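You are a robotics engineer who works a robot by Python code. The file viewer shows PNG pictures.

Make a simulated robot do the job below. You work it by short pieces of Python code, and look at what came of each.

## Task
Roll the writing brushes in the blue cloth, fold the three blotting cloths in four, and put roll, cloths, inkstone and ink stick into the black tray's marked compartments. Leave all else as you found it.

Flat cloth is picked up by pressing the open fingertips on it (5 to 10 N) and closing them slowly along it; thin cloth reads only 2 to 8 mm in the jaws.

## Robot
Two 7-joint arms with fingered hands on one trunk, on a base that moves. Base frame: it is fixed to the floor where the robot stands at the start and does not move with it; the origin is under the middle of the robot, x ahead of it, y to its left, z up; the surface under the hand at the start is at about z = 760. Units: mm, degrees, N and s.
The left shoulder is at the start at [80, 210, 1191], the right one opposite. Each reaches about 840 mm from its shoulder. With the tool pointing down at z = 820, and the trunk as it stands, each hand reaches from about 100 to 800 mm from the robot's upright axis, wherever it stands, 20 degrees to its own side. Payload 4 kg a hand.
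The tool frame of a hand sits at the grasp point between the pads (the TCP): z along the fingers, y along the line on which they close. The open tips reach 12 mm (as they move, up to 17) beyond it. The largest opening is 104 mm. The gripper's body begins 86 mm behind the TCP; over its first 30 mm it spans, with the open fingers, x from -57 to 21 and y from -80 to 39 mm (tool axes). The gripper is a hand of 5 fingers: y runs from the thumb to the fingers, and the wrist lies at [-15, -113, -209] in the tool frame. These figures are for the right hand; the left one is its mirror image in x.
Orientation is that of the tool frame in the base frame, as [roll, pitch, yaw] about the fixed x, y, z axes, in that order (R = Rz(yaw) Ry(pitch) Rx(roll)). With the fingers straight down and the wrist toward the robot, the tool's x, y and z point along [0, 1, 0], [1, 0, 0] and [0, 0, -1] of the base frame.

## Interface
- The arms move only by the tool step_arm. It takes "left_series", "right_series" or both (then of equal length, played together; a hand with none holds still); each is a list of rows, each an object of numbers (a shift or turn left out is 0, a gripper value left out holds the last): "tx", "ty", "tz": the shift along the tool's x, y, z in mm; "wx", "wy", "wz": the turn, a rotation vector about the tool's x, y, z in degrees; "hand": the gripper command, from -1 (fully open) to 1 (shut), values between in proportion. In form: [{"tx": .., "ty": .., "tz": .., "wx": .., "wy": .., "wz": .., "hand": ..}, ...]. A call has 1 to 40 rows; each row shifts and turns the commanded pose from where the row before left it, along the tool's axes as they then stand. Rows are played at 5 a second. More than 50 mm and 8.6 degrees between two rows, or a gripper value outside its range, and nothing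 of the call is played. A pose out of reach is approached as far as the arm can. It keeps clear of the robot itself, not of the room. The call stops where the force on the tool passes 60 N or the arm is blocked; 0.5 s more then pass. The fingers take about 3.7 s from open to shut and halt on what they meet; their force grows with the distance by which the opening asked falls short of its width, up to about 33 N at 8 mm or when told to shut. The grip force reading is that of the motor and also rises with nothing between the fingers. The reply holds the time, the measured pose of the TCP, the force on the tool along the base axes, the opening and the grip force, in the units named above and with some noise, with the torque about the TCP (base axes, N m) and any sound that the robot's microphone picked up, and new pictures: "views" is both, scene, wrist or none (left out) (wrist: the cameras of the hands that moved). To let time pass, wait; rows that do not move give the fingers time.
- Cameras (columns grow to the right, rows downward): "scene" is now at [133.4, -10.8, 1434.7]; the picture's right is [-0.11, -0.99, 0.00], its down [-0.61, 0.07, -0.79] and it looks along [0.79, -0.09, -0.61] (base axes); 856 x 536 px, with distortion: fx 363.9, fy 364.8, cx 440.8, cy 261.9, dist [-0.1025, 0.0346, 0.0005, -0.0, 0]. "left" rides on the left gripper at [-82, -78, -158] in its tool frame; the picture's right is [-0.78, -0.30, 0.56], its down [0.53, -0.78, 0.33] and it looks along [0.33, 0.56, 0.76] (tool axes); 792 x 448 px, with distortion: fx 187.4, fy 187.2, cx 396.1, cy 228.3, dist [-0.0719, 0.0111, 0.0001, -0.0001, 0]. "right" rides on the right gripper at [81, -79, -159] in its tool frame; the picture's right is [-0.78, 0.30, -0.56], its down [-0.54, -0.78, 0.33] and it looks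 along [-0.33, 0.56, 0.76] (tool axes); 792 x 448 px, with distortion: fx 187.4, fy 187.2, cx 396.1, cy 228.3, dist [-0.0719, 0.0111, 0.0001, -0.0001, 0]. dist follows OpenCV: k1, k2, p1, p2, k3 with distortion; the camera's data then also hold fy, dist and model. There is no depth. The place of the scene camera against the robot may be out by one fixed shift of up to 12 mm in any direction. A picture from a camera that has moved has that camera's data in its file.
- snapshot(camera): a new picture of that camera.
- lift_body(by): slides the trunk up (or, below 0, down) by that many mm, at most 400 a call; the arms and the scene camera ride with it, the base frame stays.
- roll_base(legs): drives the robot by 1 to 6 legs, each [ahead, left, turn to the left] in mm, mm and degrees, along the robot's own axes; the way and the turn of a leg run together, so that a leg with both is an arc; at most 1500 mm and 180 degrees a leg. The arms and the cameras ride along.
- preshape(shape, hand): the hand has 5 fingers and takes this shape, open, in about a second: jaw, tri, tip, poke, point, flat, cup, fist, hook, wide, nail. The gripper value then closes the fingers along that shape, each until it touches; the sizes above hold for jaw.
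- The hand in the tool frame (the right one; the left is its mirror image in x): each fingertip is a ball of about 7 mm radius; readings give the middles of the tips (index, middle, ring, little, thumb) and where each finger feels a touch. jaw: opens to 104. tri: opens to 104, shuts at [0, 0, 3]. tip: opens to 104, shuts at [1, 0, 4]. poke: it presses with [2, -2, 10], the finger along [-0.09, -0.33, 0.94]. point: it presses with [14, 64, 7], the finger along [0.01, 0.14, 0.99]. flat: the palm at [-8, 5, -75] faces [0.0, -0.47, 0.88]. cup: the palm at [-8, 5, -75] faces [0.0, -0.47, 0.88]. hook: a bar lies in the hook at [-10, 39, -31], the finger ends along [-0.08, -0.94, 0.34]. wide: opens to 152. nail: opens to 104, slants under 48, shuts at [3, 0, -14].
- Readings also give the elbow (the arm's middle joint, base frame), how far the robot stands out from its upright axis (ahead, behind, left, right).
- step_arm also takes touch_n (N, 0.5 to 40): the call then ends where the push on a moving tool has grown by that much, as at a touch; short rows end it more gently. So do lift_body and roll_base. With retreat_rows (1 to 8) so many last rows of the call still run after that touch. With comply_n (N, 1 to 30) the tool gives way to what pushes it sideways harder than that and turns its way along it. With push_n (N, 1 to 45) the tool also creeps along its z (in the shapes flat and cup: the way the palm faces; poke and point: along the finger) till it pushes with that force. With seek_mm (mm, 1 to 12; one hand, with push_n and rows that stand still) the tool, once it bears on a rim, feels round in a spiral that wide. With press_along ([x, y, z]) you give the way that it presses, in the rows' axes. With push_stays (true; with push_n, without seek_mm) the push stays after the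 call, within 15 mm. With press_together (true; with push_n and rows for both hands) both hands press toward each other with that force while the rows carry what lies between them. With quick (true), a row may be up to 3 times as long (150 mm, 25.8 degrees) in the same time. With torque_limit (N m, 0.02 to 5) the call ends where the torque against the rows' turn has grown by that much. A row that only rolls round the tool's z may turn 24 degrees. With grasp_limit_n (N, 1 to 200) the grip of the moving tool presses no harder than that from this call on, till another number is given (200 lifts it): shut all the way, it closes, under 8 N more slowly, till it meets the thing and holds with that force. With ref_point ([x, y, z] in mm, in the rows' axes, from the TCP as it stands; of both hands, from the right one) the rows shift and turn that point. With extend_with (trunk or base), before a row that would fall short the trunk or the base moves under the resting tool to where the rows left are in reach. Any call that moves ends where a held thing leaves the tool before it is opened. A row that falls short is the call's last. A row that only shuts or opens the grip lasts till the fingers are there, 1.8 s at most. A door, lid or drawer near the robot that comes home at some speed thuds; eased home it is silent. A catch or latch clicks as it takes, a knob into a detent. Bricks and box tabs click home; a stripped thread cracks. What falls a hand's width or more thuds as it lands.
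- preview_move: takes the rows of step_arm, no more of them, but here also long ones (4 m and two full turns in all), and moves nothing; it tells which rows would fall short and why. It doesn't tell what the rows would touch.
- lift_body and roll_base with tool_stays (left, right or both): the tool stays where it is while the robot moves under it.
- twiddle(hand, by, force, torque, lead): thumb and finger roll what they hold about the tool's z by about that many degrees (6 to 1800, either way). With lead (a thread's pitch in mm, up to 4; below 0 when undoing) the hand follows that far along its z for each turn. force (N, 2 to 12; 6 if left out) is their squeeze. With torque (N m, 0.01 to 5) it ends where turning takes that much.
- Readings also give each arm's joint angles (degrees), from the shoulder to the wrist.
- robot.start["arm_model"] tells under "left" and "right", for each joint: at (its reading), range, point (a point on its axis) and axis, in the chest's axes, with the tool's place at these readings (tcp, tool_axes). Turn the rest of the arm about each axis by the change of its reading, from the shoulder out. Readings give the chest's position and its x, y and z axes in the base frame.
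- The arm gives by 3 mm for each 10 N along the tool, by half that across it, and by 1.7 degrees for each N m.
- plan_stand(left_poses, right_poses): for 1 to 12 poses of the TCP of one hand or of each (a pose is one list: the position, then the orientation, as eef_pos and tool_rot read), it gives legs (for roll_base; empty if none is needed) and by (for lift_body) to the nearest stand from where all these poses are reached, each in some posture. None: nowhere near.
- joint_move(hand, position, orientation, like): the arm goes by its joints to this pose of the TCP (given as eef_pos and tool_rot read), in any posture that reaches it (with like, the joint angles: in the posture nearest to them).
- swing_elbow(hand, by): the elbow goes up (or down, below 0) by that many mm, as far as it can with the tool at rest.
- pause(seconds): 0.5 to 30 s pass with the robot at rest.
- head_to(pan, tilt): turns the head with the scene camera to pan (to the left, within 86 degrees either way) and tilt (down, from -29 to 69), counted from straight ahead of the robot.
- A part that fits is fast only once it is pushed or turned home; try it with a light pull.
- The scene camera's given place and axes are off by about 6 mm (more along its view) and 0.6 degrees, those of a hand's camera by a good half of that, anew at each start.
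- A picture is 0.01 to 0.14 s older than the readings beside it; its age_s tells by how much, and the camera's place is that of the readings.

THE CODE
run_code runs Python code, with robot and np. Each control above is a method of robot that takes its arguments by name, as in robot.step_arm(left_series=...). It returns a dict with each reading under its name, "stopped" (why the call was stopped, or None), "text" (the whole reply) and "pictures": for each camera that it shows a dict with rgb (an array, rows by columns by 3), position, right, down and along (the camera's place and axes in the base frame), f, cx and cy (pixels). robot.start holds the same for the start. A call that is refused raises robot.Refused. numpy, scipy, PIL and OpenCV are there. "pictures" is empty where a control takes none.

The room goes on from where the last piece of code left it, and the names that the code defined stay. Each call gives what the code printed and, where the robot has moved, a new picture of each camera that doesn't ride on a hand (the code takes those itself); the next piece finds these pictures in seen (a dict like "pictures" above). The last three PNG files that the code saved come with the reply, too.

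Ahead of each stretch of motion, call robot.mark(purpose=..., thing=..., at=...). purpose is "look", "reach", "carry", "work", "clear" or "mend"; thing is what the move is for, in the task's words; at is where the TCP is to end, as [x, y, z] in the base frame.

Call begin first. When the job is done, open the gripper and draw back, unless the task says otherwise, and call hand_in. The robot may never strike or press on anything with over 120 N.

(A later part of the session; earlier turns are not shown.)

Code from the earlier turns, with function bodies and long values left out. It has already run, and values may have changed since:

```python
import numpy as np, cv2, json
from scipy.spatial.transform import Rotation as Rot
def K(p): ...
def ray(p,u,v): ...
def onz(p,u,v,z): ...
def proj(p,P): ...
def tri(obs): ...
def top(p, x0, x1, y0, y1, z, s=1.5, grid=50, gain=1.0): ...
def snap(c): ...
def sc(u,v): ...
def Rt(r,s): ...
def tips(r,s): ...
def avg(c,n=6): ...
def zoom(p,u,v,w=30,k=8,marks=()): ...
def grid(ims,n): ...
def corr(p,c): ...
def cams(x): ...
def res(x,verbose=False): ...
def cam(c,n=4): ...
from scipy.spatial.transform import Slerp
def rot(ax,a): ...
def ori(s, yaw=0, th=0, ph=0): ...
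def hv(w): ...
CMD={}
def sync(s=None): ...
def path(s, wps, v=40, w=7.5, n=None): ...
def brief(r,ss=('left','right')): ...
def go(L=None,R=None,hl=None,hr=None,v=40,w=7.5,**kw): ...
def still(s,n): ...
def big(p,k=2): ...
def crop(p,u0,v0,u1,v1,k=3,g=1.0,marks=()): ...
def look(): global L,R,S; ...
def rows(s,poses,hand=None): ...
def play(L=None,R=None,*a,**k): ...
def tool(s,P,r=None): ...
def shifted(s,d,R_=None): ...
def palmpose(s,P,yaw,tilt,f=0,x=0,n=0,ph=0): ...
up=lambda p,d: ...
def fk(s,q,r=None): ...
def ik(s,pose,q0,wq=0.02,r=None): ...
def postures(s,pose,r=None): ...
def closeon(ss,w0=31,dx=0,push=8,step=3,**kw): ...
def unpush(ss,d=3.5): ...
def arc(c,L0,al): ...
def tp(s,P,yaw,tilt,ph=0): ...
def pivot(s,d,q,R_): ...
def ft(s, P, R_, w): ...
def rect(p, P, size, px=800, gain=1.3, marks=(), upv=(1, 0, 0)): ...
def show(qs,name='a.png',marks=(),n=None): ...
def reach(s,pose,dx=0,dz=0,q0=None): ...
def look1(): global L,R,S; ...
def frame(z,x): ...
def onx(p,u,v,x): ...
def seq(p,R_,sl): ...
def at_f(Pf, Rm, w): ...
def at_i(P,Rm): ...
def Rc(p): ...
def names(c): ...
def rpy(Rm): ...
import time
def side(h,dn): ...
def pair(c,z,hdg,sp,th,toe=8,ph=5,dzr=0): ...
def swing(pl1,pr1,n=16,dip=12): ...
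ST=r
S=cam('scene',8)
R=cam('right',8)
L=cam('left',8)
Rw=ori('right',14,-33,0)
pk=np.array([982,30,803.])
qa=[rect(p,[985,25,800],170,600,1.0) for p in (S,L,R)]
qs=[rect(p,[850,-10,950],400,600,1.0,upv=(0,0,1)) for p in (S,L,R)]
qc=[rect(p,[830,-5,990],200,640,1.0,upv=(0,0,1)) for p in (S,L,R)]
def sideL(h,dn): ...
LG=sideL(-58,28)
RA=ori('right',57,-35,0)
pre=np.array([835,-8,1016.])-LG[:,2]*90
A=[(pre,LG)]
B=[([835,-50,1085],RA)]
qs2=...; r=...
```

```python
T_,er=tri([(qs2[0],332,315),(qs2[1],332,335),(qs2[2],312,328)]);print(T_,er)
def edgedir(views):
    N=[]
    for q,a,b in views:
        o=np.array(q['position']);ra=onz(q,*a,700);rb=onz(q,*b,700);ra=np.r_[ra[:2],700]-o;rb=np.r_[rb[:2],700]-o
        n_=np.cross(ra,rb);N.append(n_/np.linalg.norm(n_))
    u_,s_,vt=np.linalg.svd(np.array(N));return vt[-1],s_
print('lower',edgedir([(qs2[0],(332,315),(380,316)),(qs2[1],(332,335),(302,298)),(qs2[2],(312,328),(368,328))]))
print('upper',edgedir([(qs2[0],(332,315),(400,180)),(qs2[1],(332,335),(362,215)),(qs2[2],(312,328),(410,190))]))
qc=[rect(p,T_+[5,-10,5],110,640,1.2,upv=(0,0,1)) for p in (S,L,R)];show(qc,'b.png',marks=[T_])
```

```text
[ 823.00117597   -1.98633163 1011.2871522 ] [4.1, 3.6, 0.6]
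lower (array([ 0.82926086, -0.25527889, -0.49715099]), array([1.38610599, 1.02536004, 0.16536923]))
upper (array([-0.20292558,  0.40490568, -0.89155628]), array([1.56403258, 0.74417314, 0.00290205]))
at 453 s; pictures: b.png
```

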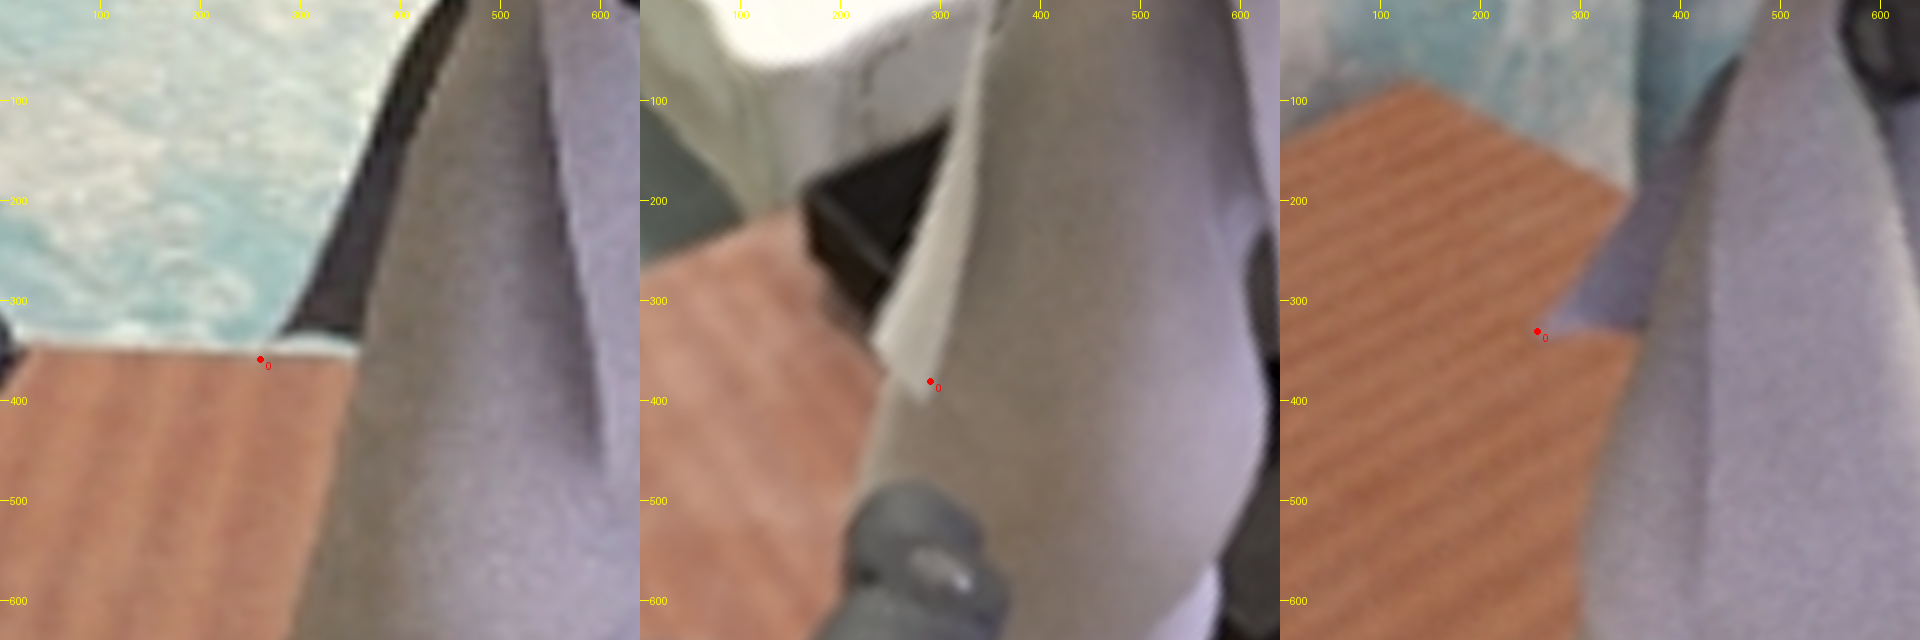

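```python
lo_=np.array([0.83,-0.27,-0.49]);up_=np.array([0.2,-0.4,0.89]);yy=-np.cross(lo_,up_);yy/=np.linalg.norm(yy)
zz=np.array([0.78,-0.42,-0.46]);zz-=yy*(zz@yy)*0.6;zz/=np.linalg.norm(zz);yy-=zz*(yy@zz);yy/=np.linalg.norm(yy)
LG=np.c_[np.cross(yy,zz),yy,zz];print(LG.round(2))
Pg=T_+lo_*20+up_*19
pre=Pg-zz*52+yy*8
r=go([(pre,LG)],None,hv(30),v=16,w=6);time.sleep(0.5);look1()
qs2=[rect(p,T_+[5,-10,5],130,640,1.2,upv=(0,0,1)) for p in (S,L,R)];show(qs2,'b.png',marks=[T_,Pg])
```

```text
[[-0.28  0.49  0.83]
 [ 0.43  0.83 -0.35]
 [-0.86  0.26 -0.44]]
t 454.6 stopped: None
  left [803.7, 8.7, 1044.1] [149.1, 59.5, 122.2] F [3.2, 1.5, 0.9] open 28.2 grip 0.1 j [-1, 27, -42, 104, -46, -76, 114] elb [424.0, 191.0, 917.0]
  | left joints allow a turn about the tool's z of: [170.0, -200.0]
at 455 s; pictures: scene, b.png
```

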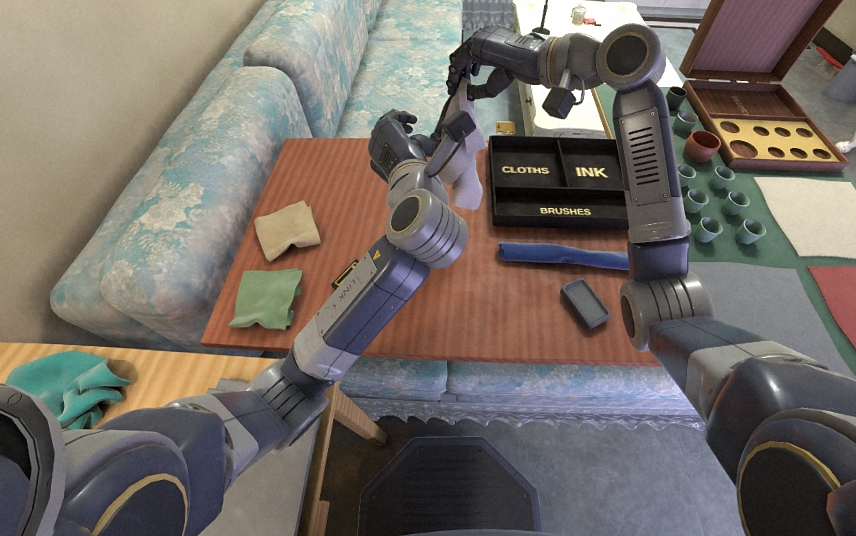

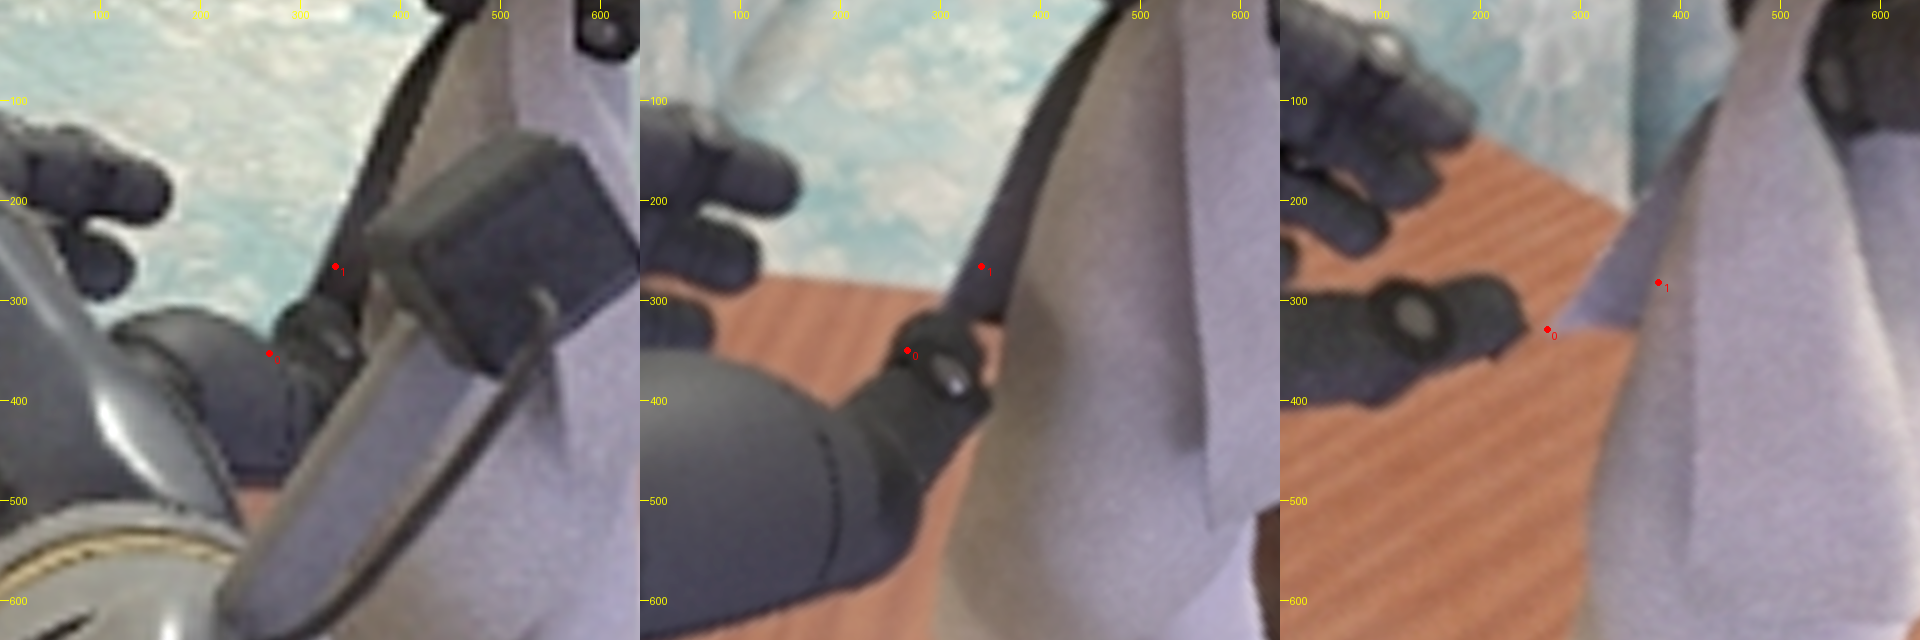

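```python
Pg2=Pg+zz*1
r=go([(Pg2+yy*8,LG)],None,hv(28),v=13)
ws=(22,16,10,5,0)
r=play([(Pg2+yy*k,LG) for k in (6,4,2,1,1,1,1,1)],None,[hv(w) for w in ws]+[1,1,1]);look1()
qs2=[rect(p,Pg,130,640,1.3,upv=(0,0,1)) for p in (S,L,R)];show(qs2,'b.png')
```

```text
t 456.3 stopped: None
  left [847.3, -9.9, 1020.8] [149.2, 59.4, 122.1] F [3.5, 1.6, 1.5] open 26.8 grip 0.1 j [-2, 32, -43, 92, -45, -71, 121] elb [449.0, 187.0, 930.0]
  | left joints allow a turn about the tool's z of: [360.0, -230.0]
t 459.1 stopped: None
  left [844.0, -15.3, 1018.1] [149.2, 59.4, 122.2] F [3.1, 2.4, 2.1] open 3.6 grip 12.0 j [-3, 32, -43, 91, -45, -72, 121] elb [448.0, 185.0, 929.0]
  | left_mean force: [3.07, 2.52, 2.1]
  | right_mean force: [1.94, 0.23, 1.59]
  | left joints allow a turn about the tool's z of: [360.0, -230.0]
at 459 s; pictures: scene, b.png
```

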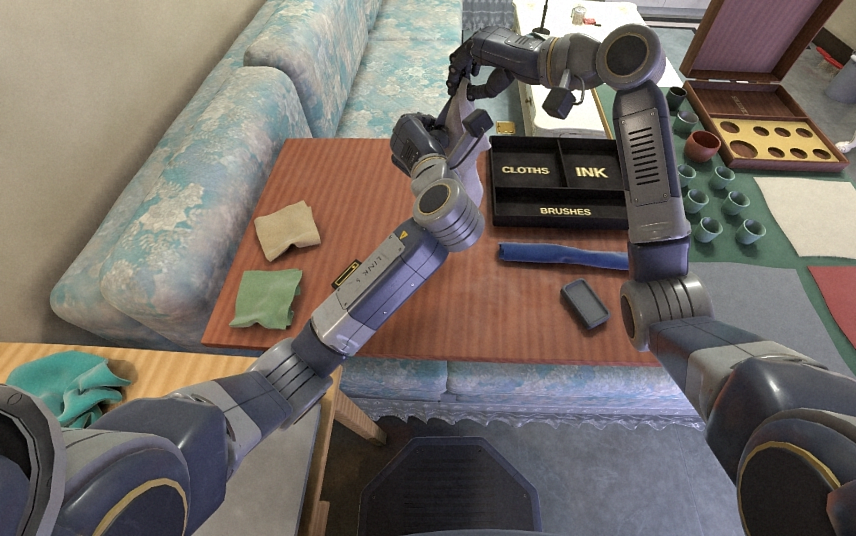

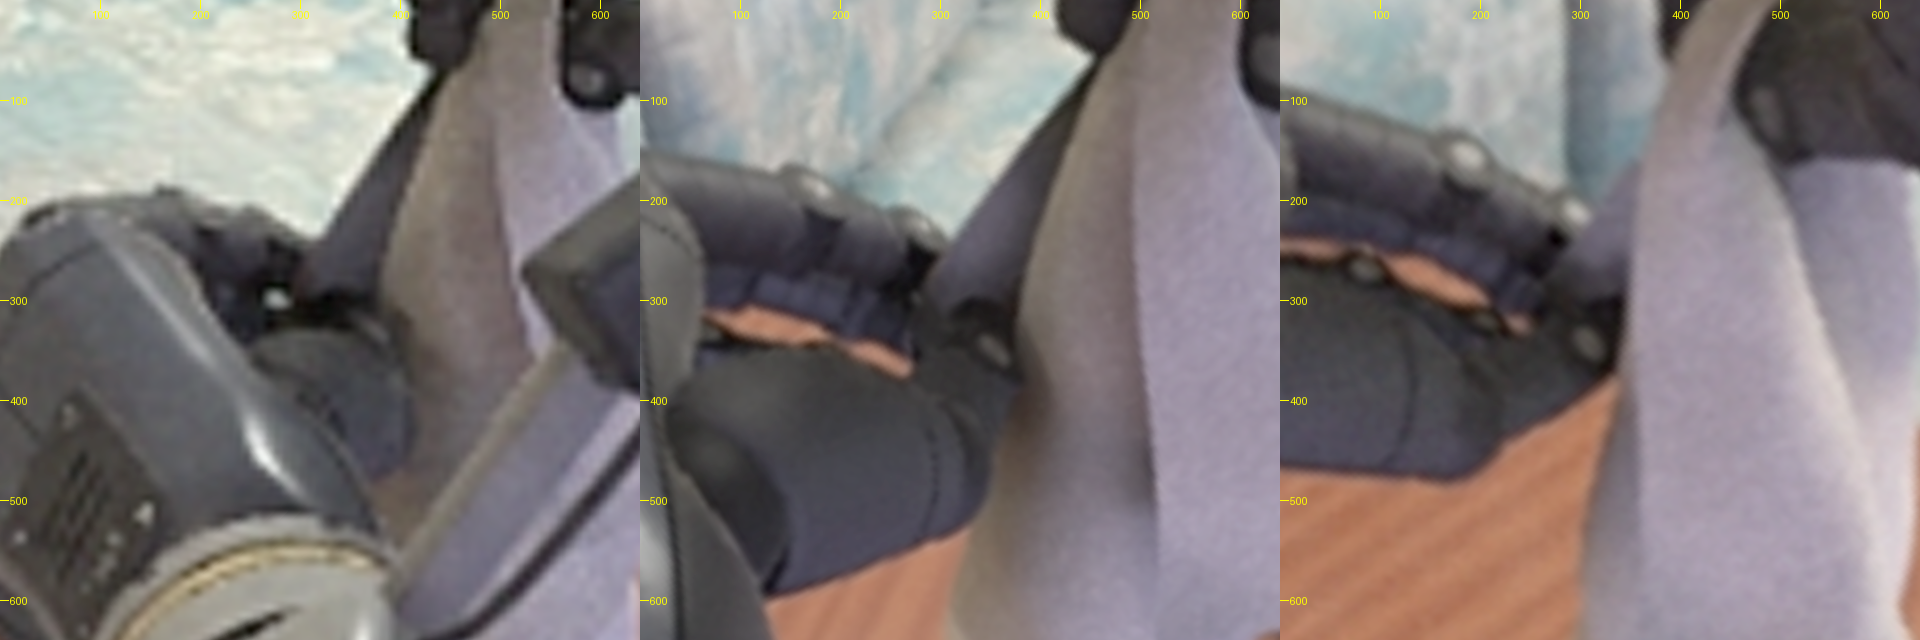

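```python
pr=CMD['right'][0].copy();Rr=CMD['right'][1]
LA=ori('left',0,-35,0)
robot.mark(purpose='work',thing='white blotting cloth',at=[830,90,1120])
n=18
Q=still('right',3)+path('right',[(pr-Rr[:,2]*22+[0,-8,0],Rr),([790,-150,1075],Rr),([740,-150,960],ori('right',35,-48,12))],n=n-3)
P=still('left',4)+path('left',[([838,30,1055],Slerp([0,1],Rot.from_matrix(np.array([LG,LA])))(0.35).as_matrix()),([830,90,1120],LA)],n=n-4)
r=play(P,Q,1,[hv(14),hv(26),hv(38),hv(44)],prev=True)
if 'every row' in r['text']:
    r=play(P,Q,1,[hv(14),hv(26),hv(38),hv(44)]);time.sleep(1.5);look1()
    qs=[rect(p,[825,90,960],420,640,1.0,upv=(0,0,1)) for p in (S,L,R)];show(qs)
```

```text
every row is in reach
left fingertips at the last pose, as now bent (base frame): [[837.0, 85.0, 1121.0], [836.0, 101.0, 1122.0], [832.0, 118.0, 1122.0], [826.0, 133.0, 1133.0], [826.0, 90.0, 1118.0]]
right fingertips at the last pose, as now bent (base frame): [[743.0, -140.0, 966.0], [753.0, -153.0, 964.0], [763.0, -166.0, 961.0], [768.0, -184.0, 968.0], [739.0, -150.0, 959.0]]
t 464.5 stopped: None
  left [829.0, 89.9, 1120.7] [144.9, 0.0, 90.0] F [2.3, 0.4, 0.3] open 2.6 grip 12.5 j [22, 54, -45, 108, 3, -81, 35] elb [513.0, 279.0, 1003.0]
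  right [739.3, -150.1, 960.0] [131.2, -8.2, 133.6] F [1.6, 1.3, 0.2] open 43.6 grip 0.1 j [28, 8, -12, 102, 76, -63, -58] elb [318.0, -254.0, 892.0]
  | left joints allow a turn about the tool's z of: [220.0, -180.0]
  | right joints allow a turn about the tool's z of: [140.0, -170.0]
at 466 s; pictures: scene, a.png
```

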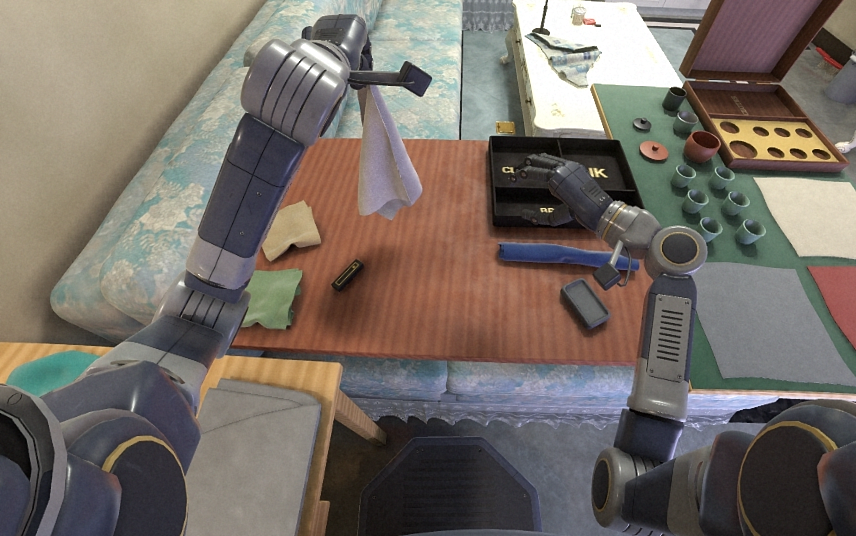

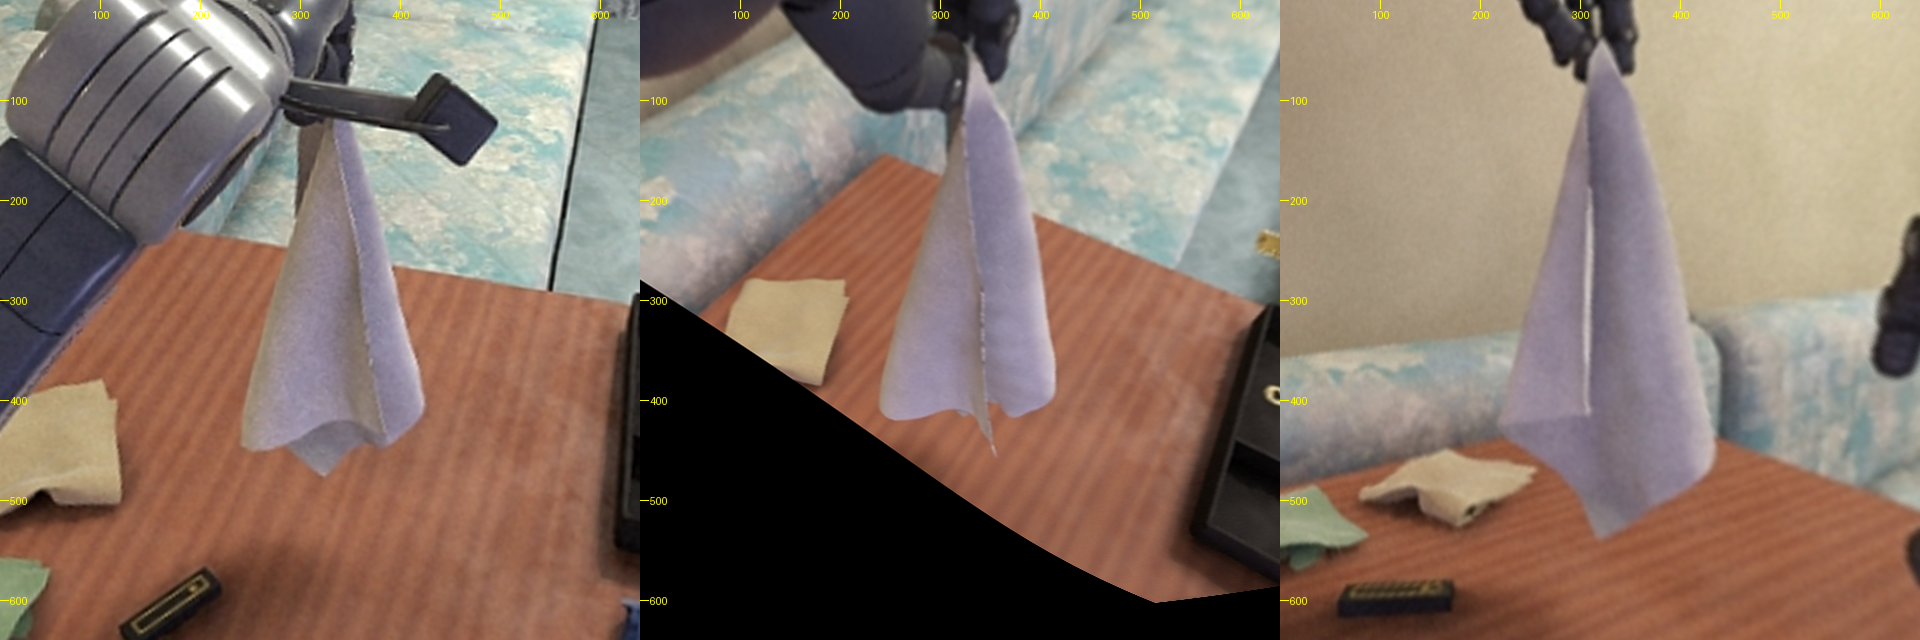

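```python
T_,er=tri([(qs[0],387,447),(qs[1],356,457),(qs[2],310,414)]);print(T_,er,np.linalg.norm(T_-np.array(ST['left_eef_pos'])))
print('lower',edgedir([(qs[0],(387,447),(355,420)),(qs[1],(356,457),(335,418)),(qs[2],(310,414),(270,416))]))
print('upper',edgedir([(qs[0],(387,447),(368,330)),(qs[1],(356,457),(343,340)),(qs[2],(310,414),(307,300))]))
look1();qc=[rect(p,T_+[5,10,10],140,640,1.0,upv=(0,0,1)) for p in (S,L,R)];show(qc,'b.png',marks=[T_])
```

```text
[766.82637998  32.41100747 918.42362224] [3.9, 1.2, 2.8] 219.28583239809805
lower (array([ 0.65315688,  0.70897217, -0.26597849]), array([1.46127374, 0.92448918, 0.09999398]))
upper (array([-0.12775811, -0.19402731, -0.97264139]), array([1.67941718, 0.42373307, 0.00286716]))
at 466 s; pictures: b.png
```

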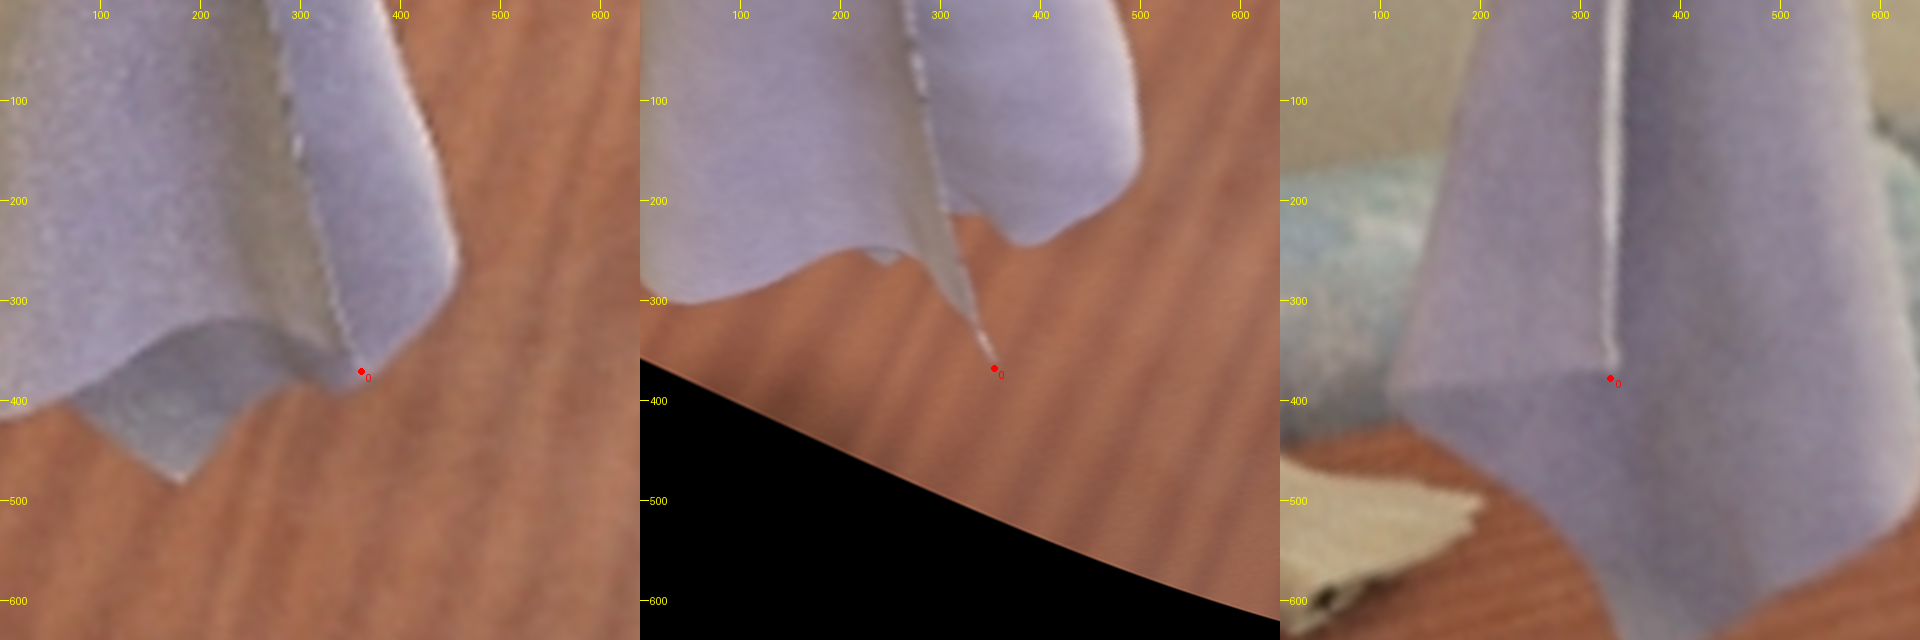

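```python
RG=side(43,14);T_=np.array([767,33,919.5])
Pg=T_+RG[:,2]*18+RG[:,0]*19
pre=Pg-RG[:,2]*55
mid=Slerp([0,1],Rot.from_matrix(np.array([CMD['right'][1],RG])))(0.6).as_matrix()
B=[([715,-60,950],mid),(pre,RG)]
r=go(None,B,None,hv(30),v=25,prev=True)
if 'every row' in r['text']:
    robot.mark(purpose='reach',thing='white blotting cloth',at=Pg.round().tolist())
    r=go(None,B,None,hv(30),v=25);look1()
    qs2=[rect(p,T_+[5,5,10],150,640,1.1,upv=(0,0,1)) for p in (S,L,R)];show(qs2,'b.png',marks=[T_,Pg])
```

```text
every row is in reach
right fingertips at the last pose, as now bent (base frame): [[768.0, -5.0, 952.0], [765.0, -8.0, 935.0], [760.0, -14.0, 919.0], [749.0, -25.0, 909.0], [726.0, 36.0, 946.0]]
t 471.2 stopped: None
  right [744.5, 12.7, 946.3] [-179.6, -75.8, 42.7] F [2.0, 2.1, 0.7] open 29.2 grip 0.1 j [68, -36, -82, 100, -50, -15, 96] elb [217.0, -81.0, 952.0]
  | right joints allow a turn about the tool's z of: [100.0, -100.0]
at 471 s; pictures: scene, b.png
```

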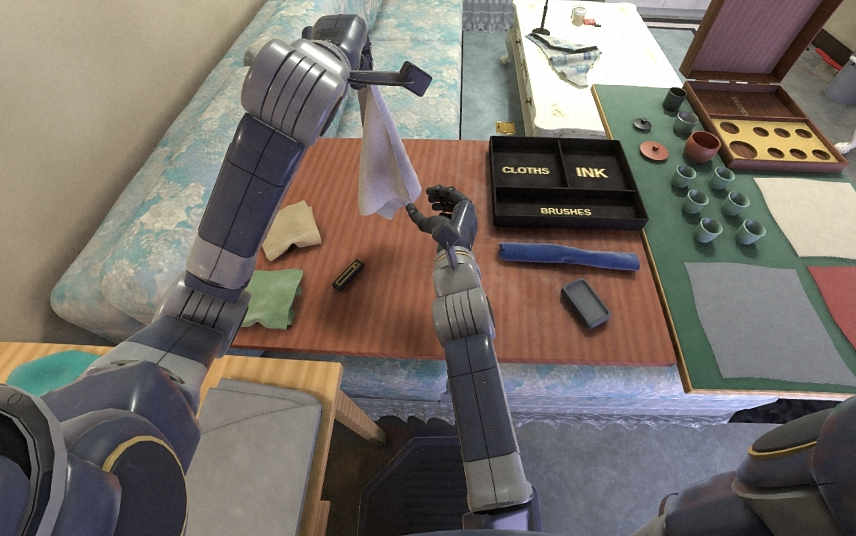

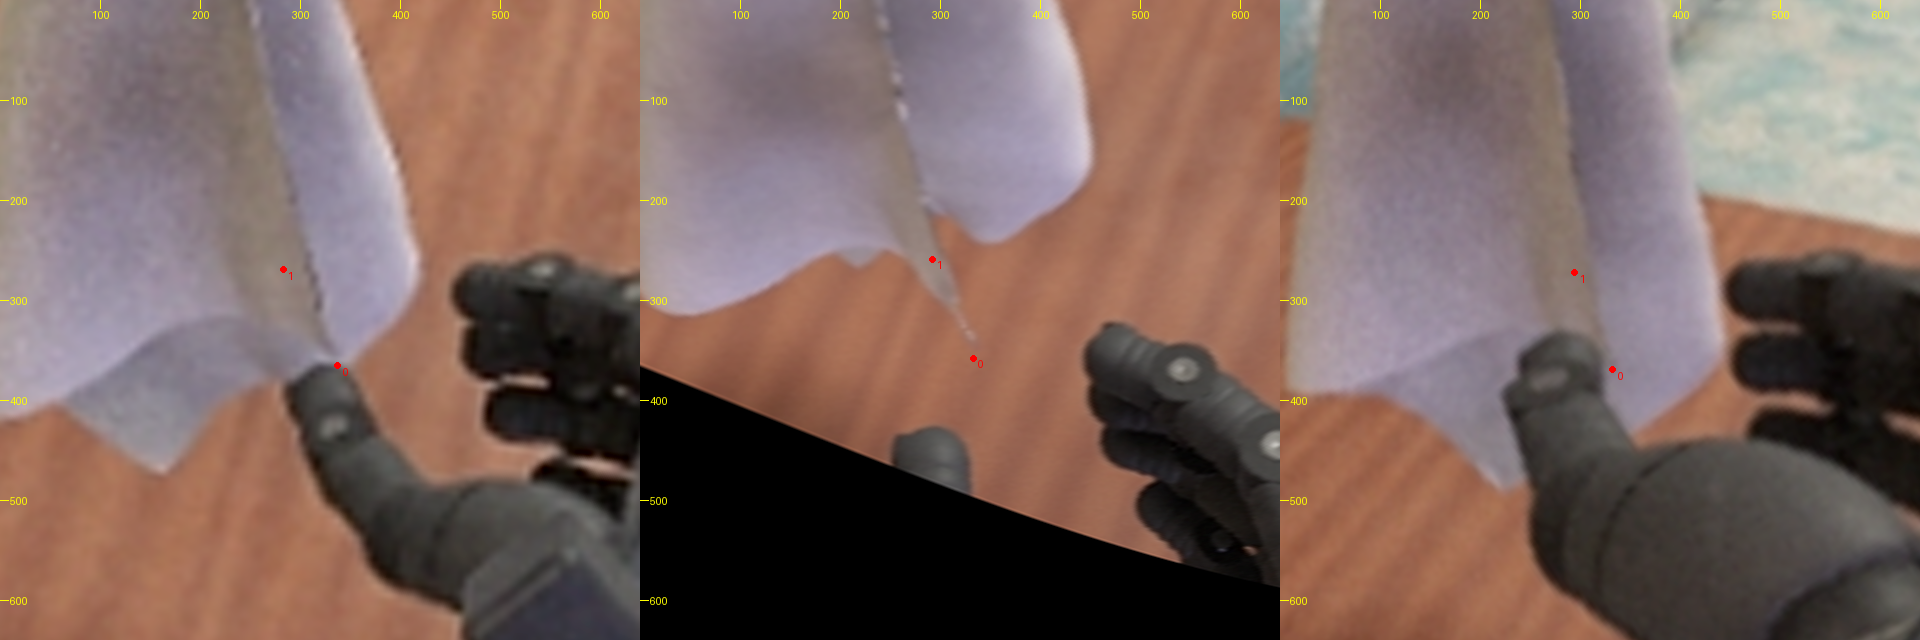

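```python
Pg=Pg+RG[:,2]*2+RG[:,0]*1
r=go(None,[(Pg,RG)],None,hv(28),v=14)
r=play(None,still('right',7),None,[hv(w) for w in (21,14,7,0)]+[1,1,1]);look1()
qa=[rect(p,Pg,140,640,1.2,upv=(0,0,1)) for p in (S,L,R)];show(qa,'b.png')
print(np.linalg.norm(CMD['left'][0]-CMD['right'][0]))
a1,b1=pair((775,45),1035,0,208,-28)
PL,PR=swing(a1,b1)
r=play(PL,PR,prev=True)
```

```text
t 473.0 stopped: None
  right [785.0, 50.3, 934.1] [180.0, -75.7, 43.1] F [2.4, 2.0, 1.3] open 28.2 grip 0.1 j [83, -46, -86, 87, -58, -6, 94] elb [255.0, -29.0, 983.0]
  | right joints allow a turn about the tool's z of: [90.0, -80.0]
t 476.5 stopped: None
  right [784.9, 50.2, 934.1] [180.0, -75.7, 43.1] F [2.4, 2.1, 1.4] open 0.0 grip 12.4 j [83, -46, -86, 87, -58, -6, 94] elb [255.0, -29.0, 983.0]
  | left_mean force: [2.55, 0.03, 0.38]
  | right_mean force: [2.36, 2.03, 1.34]
  | right joints allow a turn about the tool's z of: [90.0, -80.0]
195.59554107392123
cam gap 111.0
every row is in reach
left fingertips at the last pose, as now bent (base frame): [[780.0, 142.0, 1035.0], [784.0, 158.0, 1035.0], [782.0, 176.0, 1034.0], [780.0, 192.0, 1045.0], [772.0, 150.0, 1033.0]]
right fingertips at the last pose, as now bent (base frame): [[779.0, -50.0, 1033.0], [781.0, -67.0, 1031.0], [780.0, -86.0, 1033.0], [778.0, -102.0, 1043.0], [771.0, -60.0, 1029.0]]
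at 478 s; pictures: scene, b.png
```

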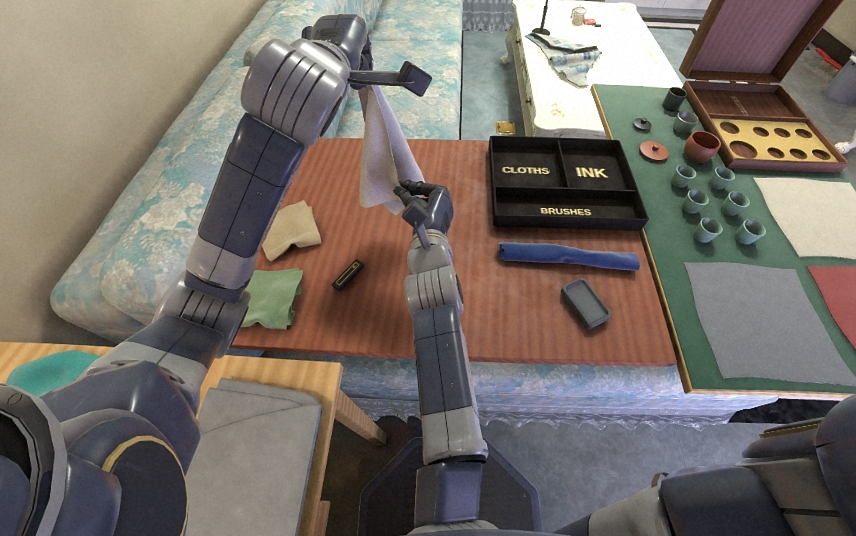

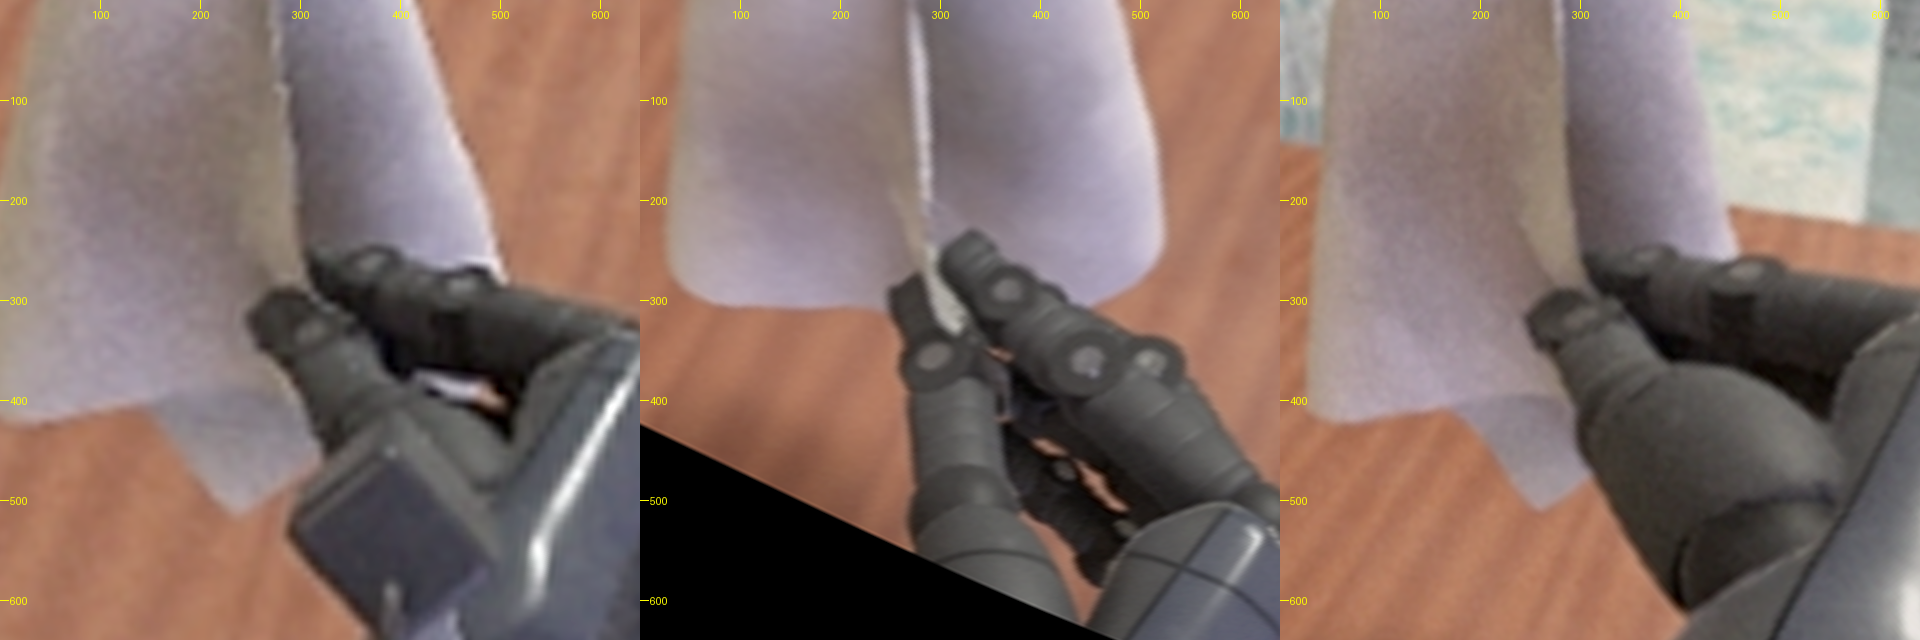

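```python
a1,b1=pair((765,45),1035,0,205,-28)
PL,PR=swing(a1,b1)
robot.mark(purpose='work',thing='white blotting cloth',at=b1[0].round().tolist())
r=play(PL,PR);time.sleep(0.8);look1()
P=[770,45,920]
qs=[rect(S,P,420,640,1.1),rect(L,P,420,640,1.1,upv=(0,0,1)),rect(R,P,420,640,1.1,upv=(0,0,1))];show(qs)
```

```text
cam gap 108.0
t 481.9 stopped: None
  left [764.1, 147.1, 1035.4] [151.8, 4.1, 79.9] F [1.3, -0.7, 0.7] open 2.6 grip 12.2 j [45, 34, -47, 119, 24, -73, 14] elb [402.0, 300.0, 935.0]
  right [765.1, -56.6, 1034.9] [152.1, -4.7, 100.2] F [1.1, 0.1, 2.1] open 0.0 grip 12.5 j [106, -50, -114, 113, -24, -65, -24] elb [346.0, -19.0, 994.0]
  | left joints allow a turn about the tool's z of: [210.0, -70.0]
  | right joints allow a turn about the tool's z of: [80.0, -10.0]
at 482 s; pictures: scene, a.png
```

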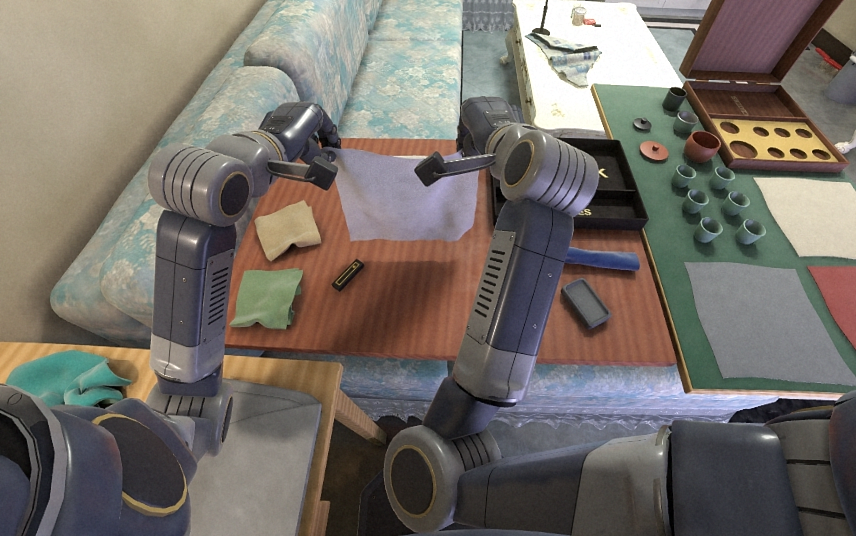

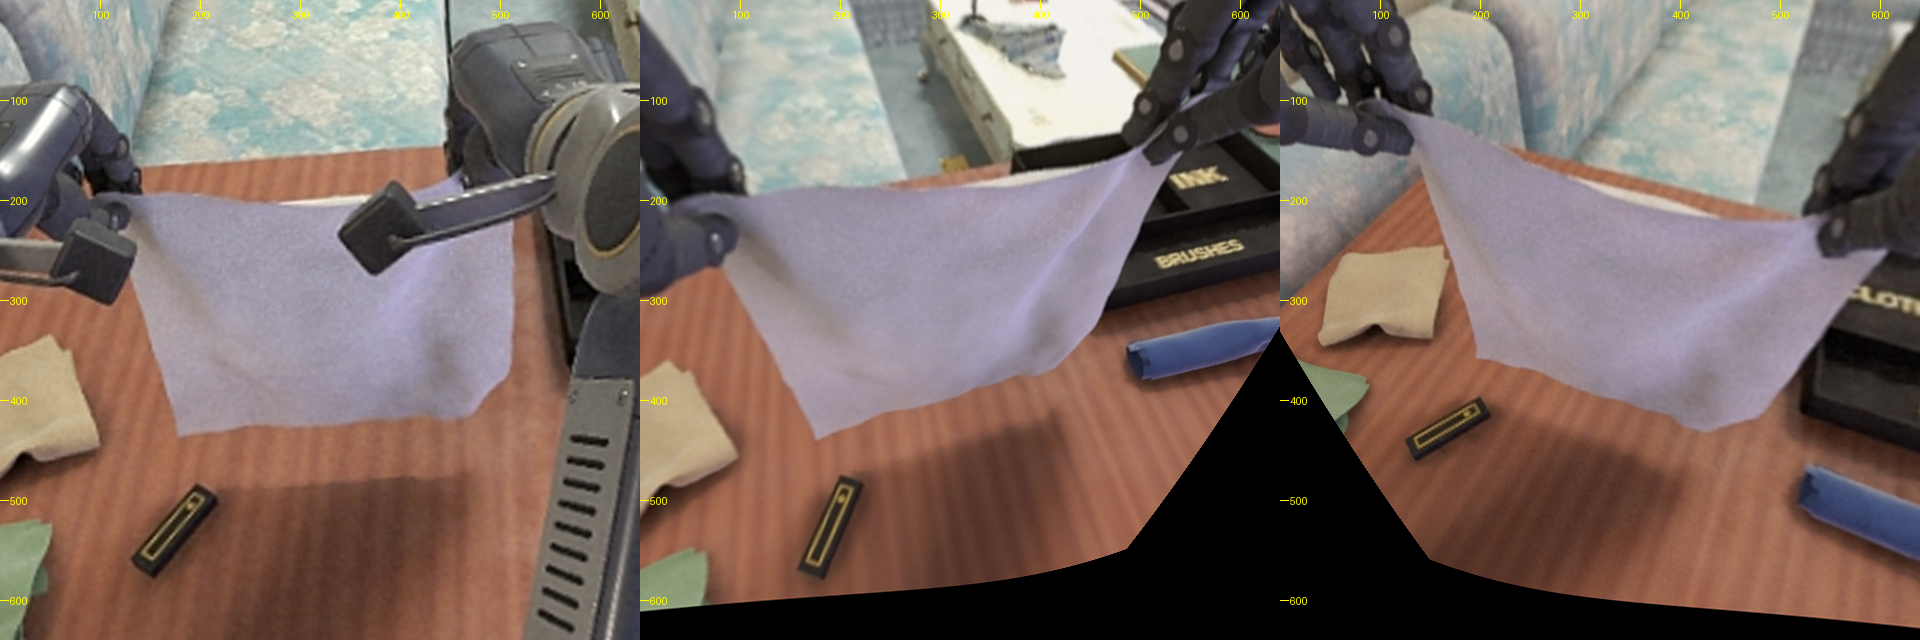

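```python
robot.mark(purpose='work',thing='white blotting cloth',at=[765,-57,1035])
r=robot.swing_elbow(hand='right',by=-110);ST=r;brief(r,['right']);look()
qs=[rect(S,P,420,640,1.1),rect(L,P,420,640,1.1,upv=(0,0,1)),rect(R,P,420,640,1.1,upv=(0,0,1))]
print(tri([(qs[0],470,415),(qs[1],410,372),(qs[2],425,432)]),tri([(qs[0],510,375),(qs[1],455,320),(qs[2],478,418)]),tri([(qs[0],178,437),(qs[1],176,441),(qs[2],196,358)]))
qc=[rect(p,[785,-55,815],140,640,1.1,upv=(0,0,1)) for p in (S,L,R)];show(qc,'b.png')
```

```text
t 482.7 stopped: None
  right [765.1, -56.6, 1034.9] [152.1, -4.7, 100.2] F [1.1, 0.1, 2.1] open 0.0 grip 11.2 j [106, -50, -114, 113, -24, -65, -24] elb [346.0, -19.0, 994.0]
  | right hand out of reach, approached as far as the arm can: row 1
(array([778.20639543, -49.79995237, 787.68957175]), [2.9, 2.4, 0.5]) (array([777.02358824, -80.35704706, 844.35747567]), [4.8, 6.7, 2.2]) (array([774.58181887, 169.88723396, 798.18351346]), [0.4, 0.1, 0.5])
at 483 s; pictures: scene, b.png
```

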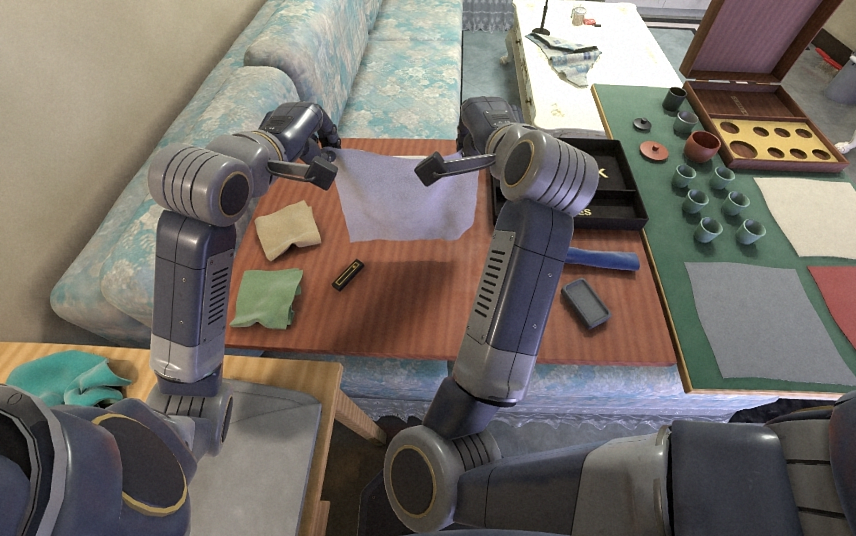

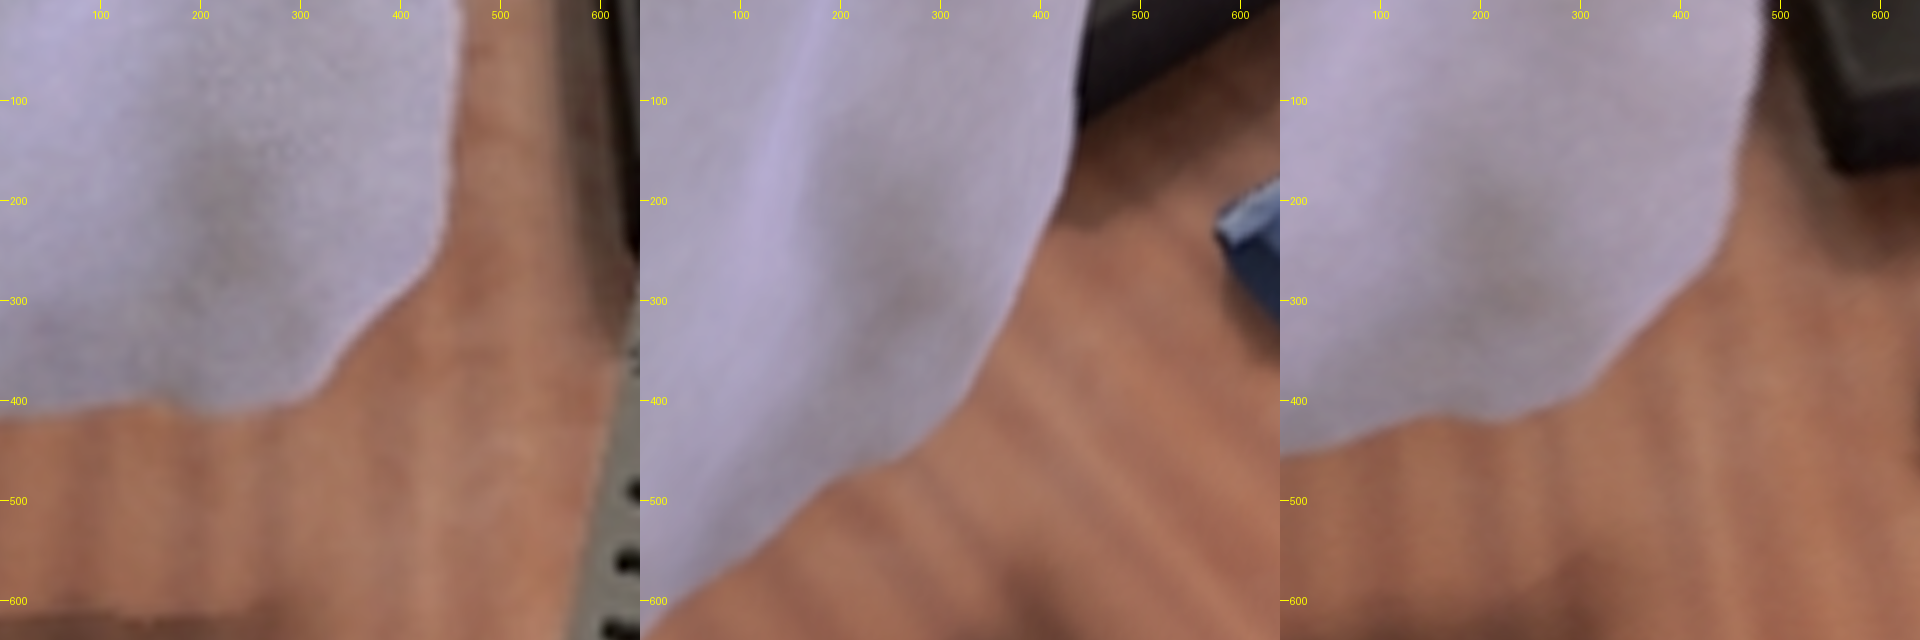

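```python
sync()
Wp=[pair((812,45),1002,0,209,-30),pair((872,45),962,0,211,-33),pair((928,45),915,0,212,-35),pair((968,45),872,0,212,-35)]
W2=[pair((930,45),859,0,212,-35),pair((890,45),829,0,212,-35),pair((862,45),782,0,212,-35),pair((815,45),800,0,212,-35)]
r=go([w[0] for w in Wp+W2],[w[1] for w in Wp+W2],v=24,prev=True)
q=np.array(ST['right_joint angles'])
for w in Wp+W2:
    o=reach('right',w[1],q0=q);print(o);q=np.array(o[0],float)
```

```text
right hand would fall short: row 5, 6, 7, 8, 9, 10, 11, 12, 13, 22, 23, 24 (row 5: joint 1, 2 at its end (1 is at the shoulder); short by 17.0 mm and 1.0 degrees; another posture of the arm reaches the last pose; with extend_with the robot looks for a place from which the rows are in reach)
left fingertips at the last pose, as now bent (base frame): [[821.0, 143.0, 801.0], [824.0, 160.0, 801.0], [823.0, 177.0, 799.0], [820.0, 194.0, 809.0], [813.0, 151.0, 798.0]]
right fingertips at the last pose, as now bent (base frame): [[820.0, -54.0, 799.0], [823.0, -71.0, 797.0], [821.0, -90.0, 798.0], [818.0, -106.0, 808.0], [814.0, -63.0, 794.0]]
([105, -64, -95, 103, -18, -48, -47], np.float64(5.4), [352, 25, 1059])
([105, -59, -90, 92, -6, -28, -54], np.float64(36.0), [349, 14, 1039])
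([105, -51, -90, 82, 13, -12, -65], np.float64(77.5), [343, -8, 1005])
([105, -47, -90, 77, 42, -6, -90], np.float64(116.0), [339, -22, 988])
([105, -45, -90, 77, 33, -9, -79], np.float64(83.0), [337, -31, 979])
([105, -40, -90, 76, 35, -12, -76], np.float64(51.1), [332, -48, 963])
([105, -35, -90, 72, 51, -12, -88], np.float64(33.8), [327, -70, 946])
([103, -40, -81, 79, 37, -24, -81], np.float64(0.0), [326, -46, 964])
at 483 s; pictures: scene
```

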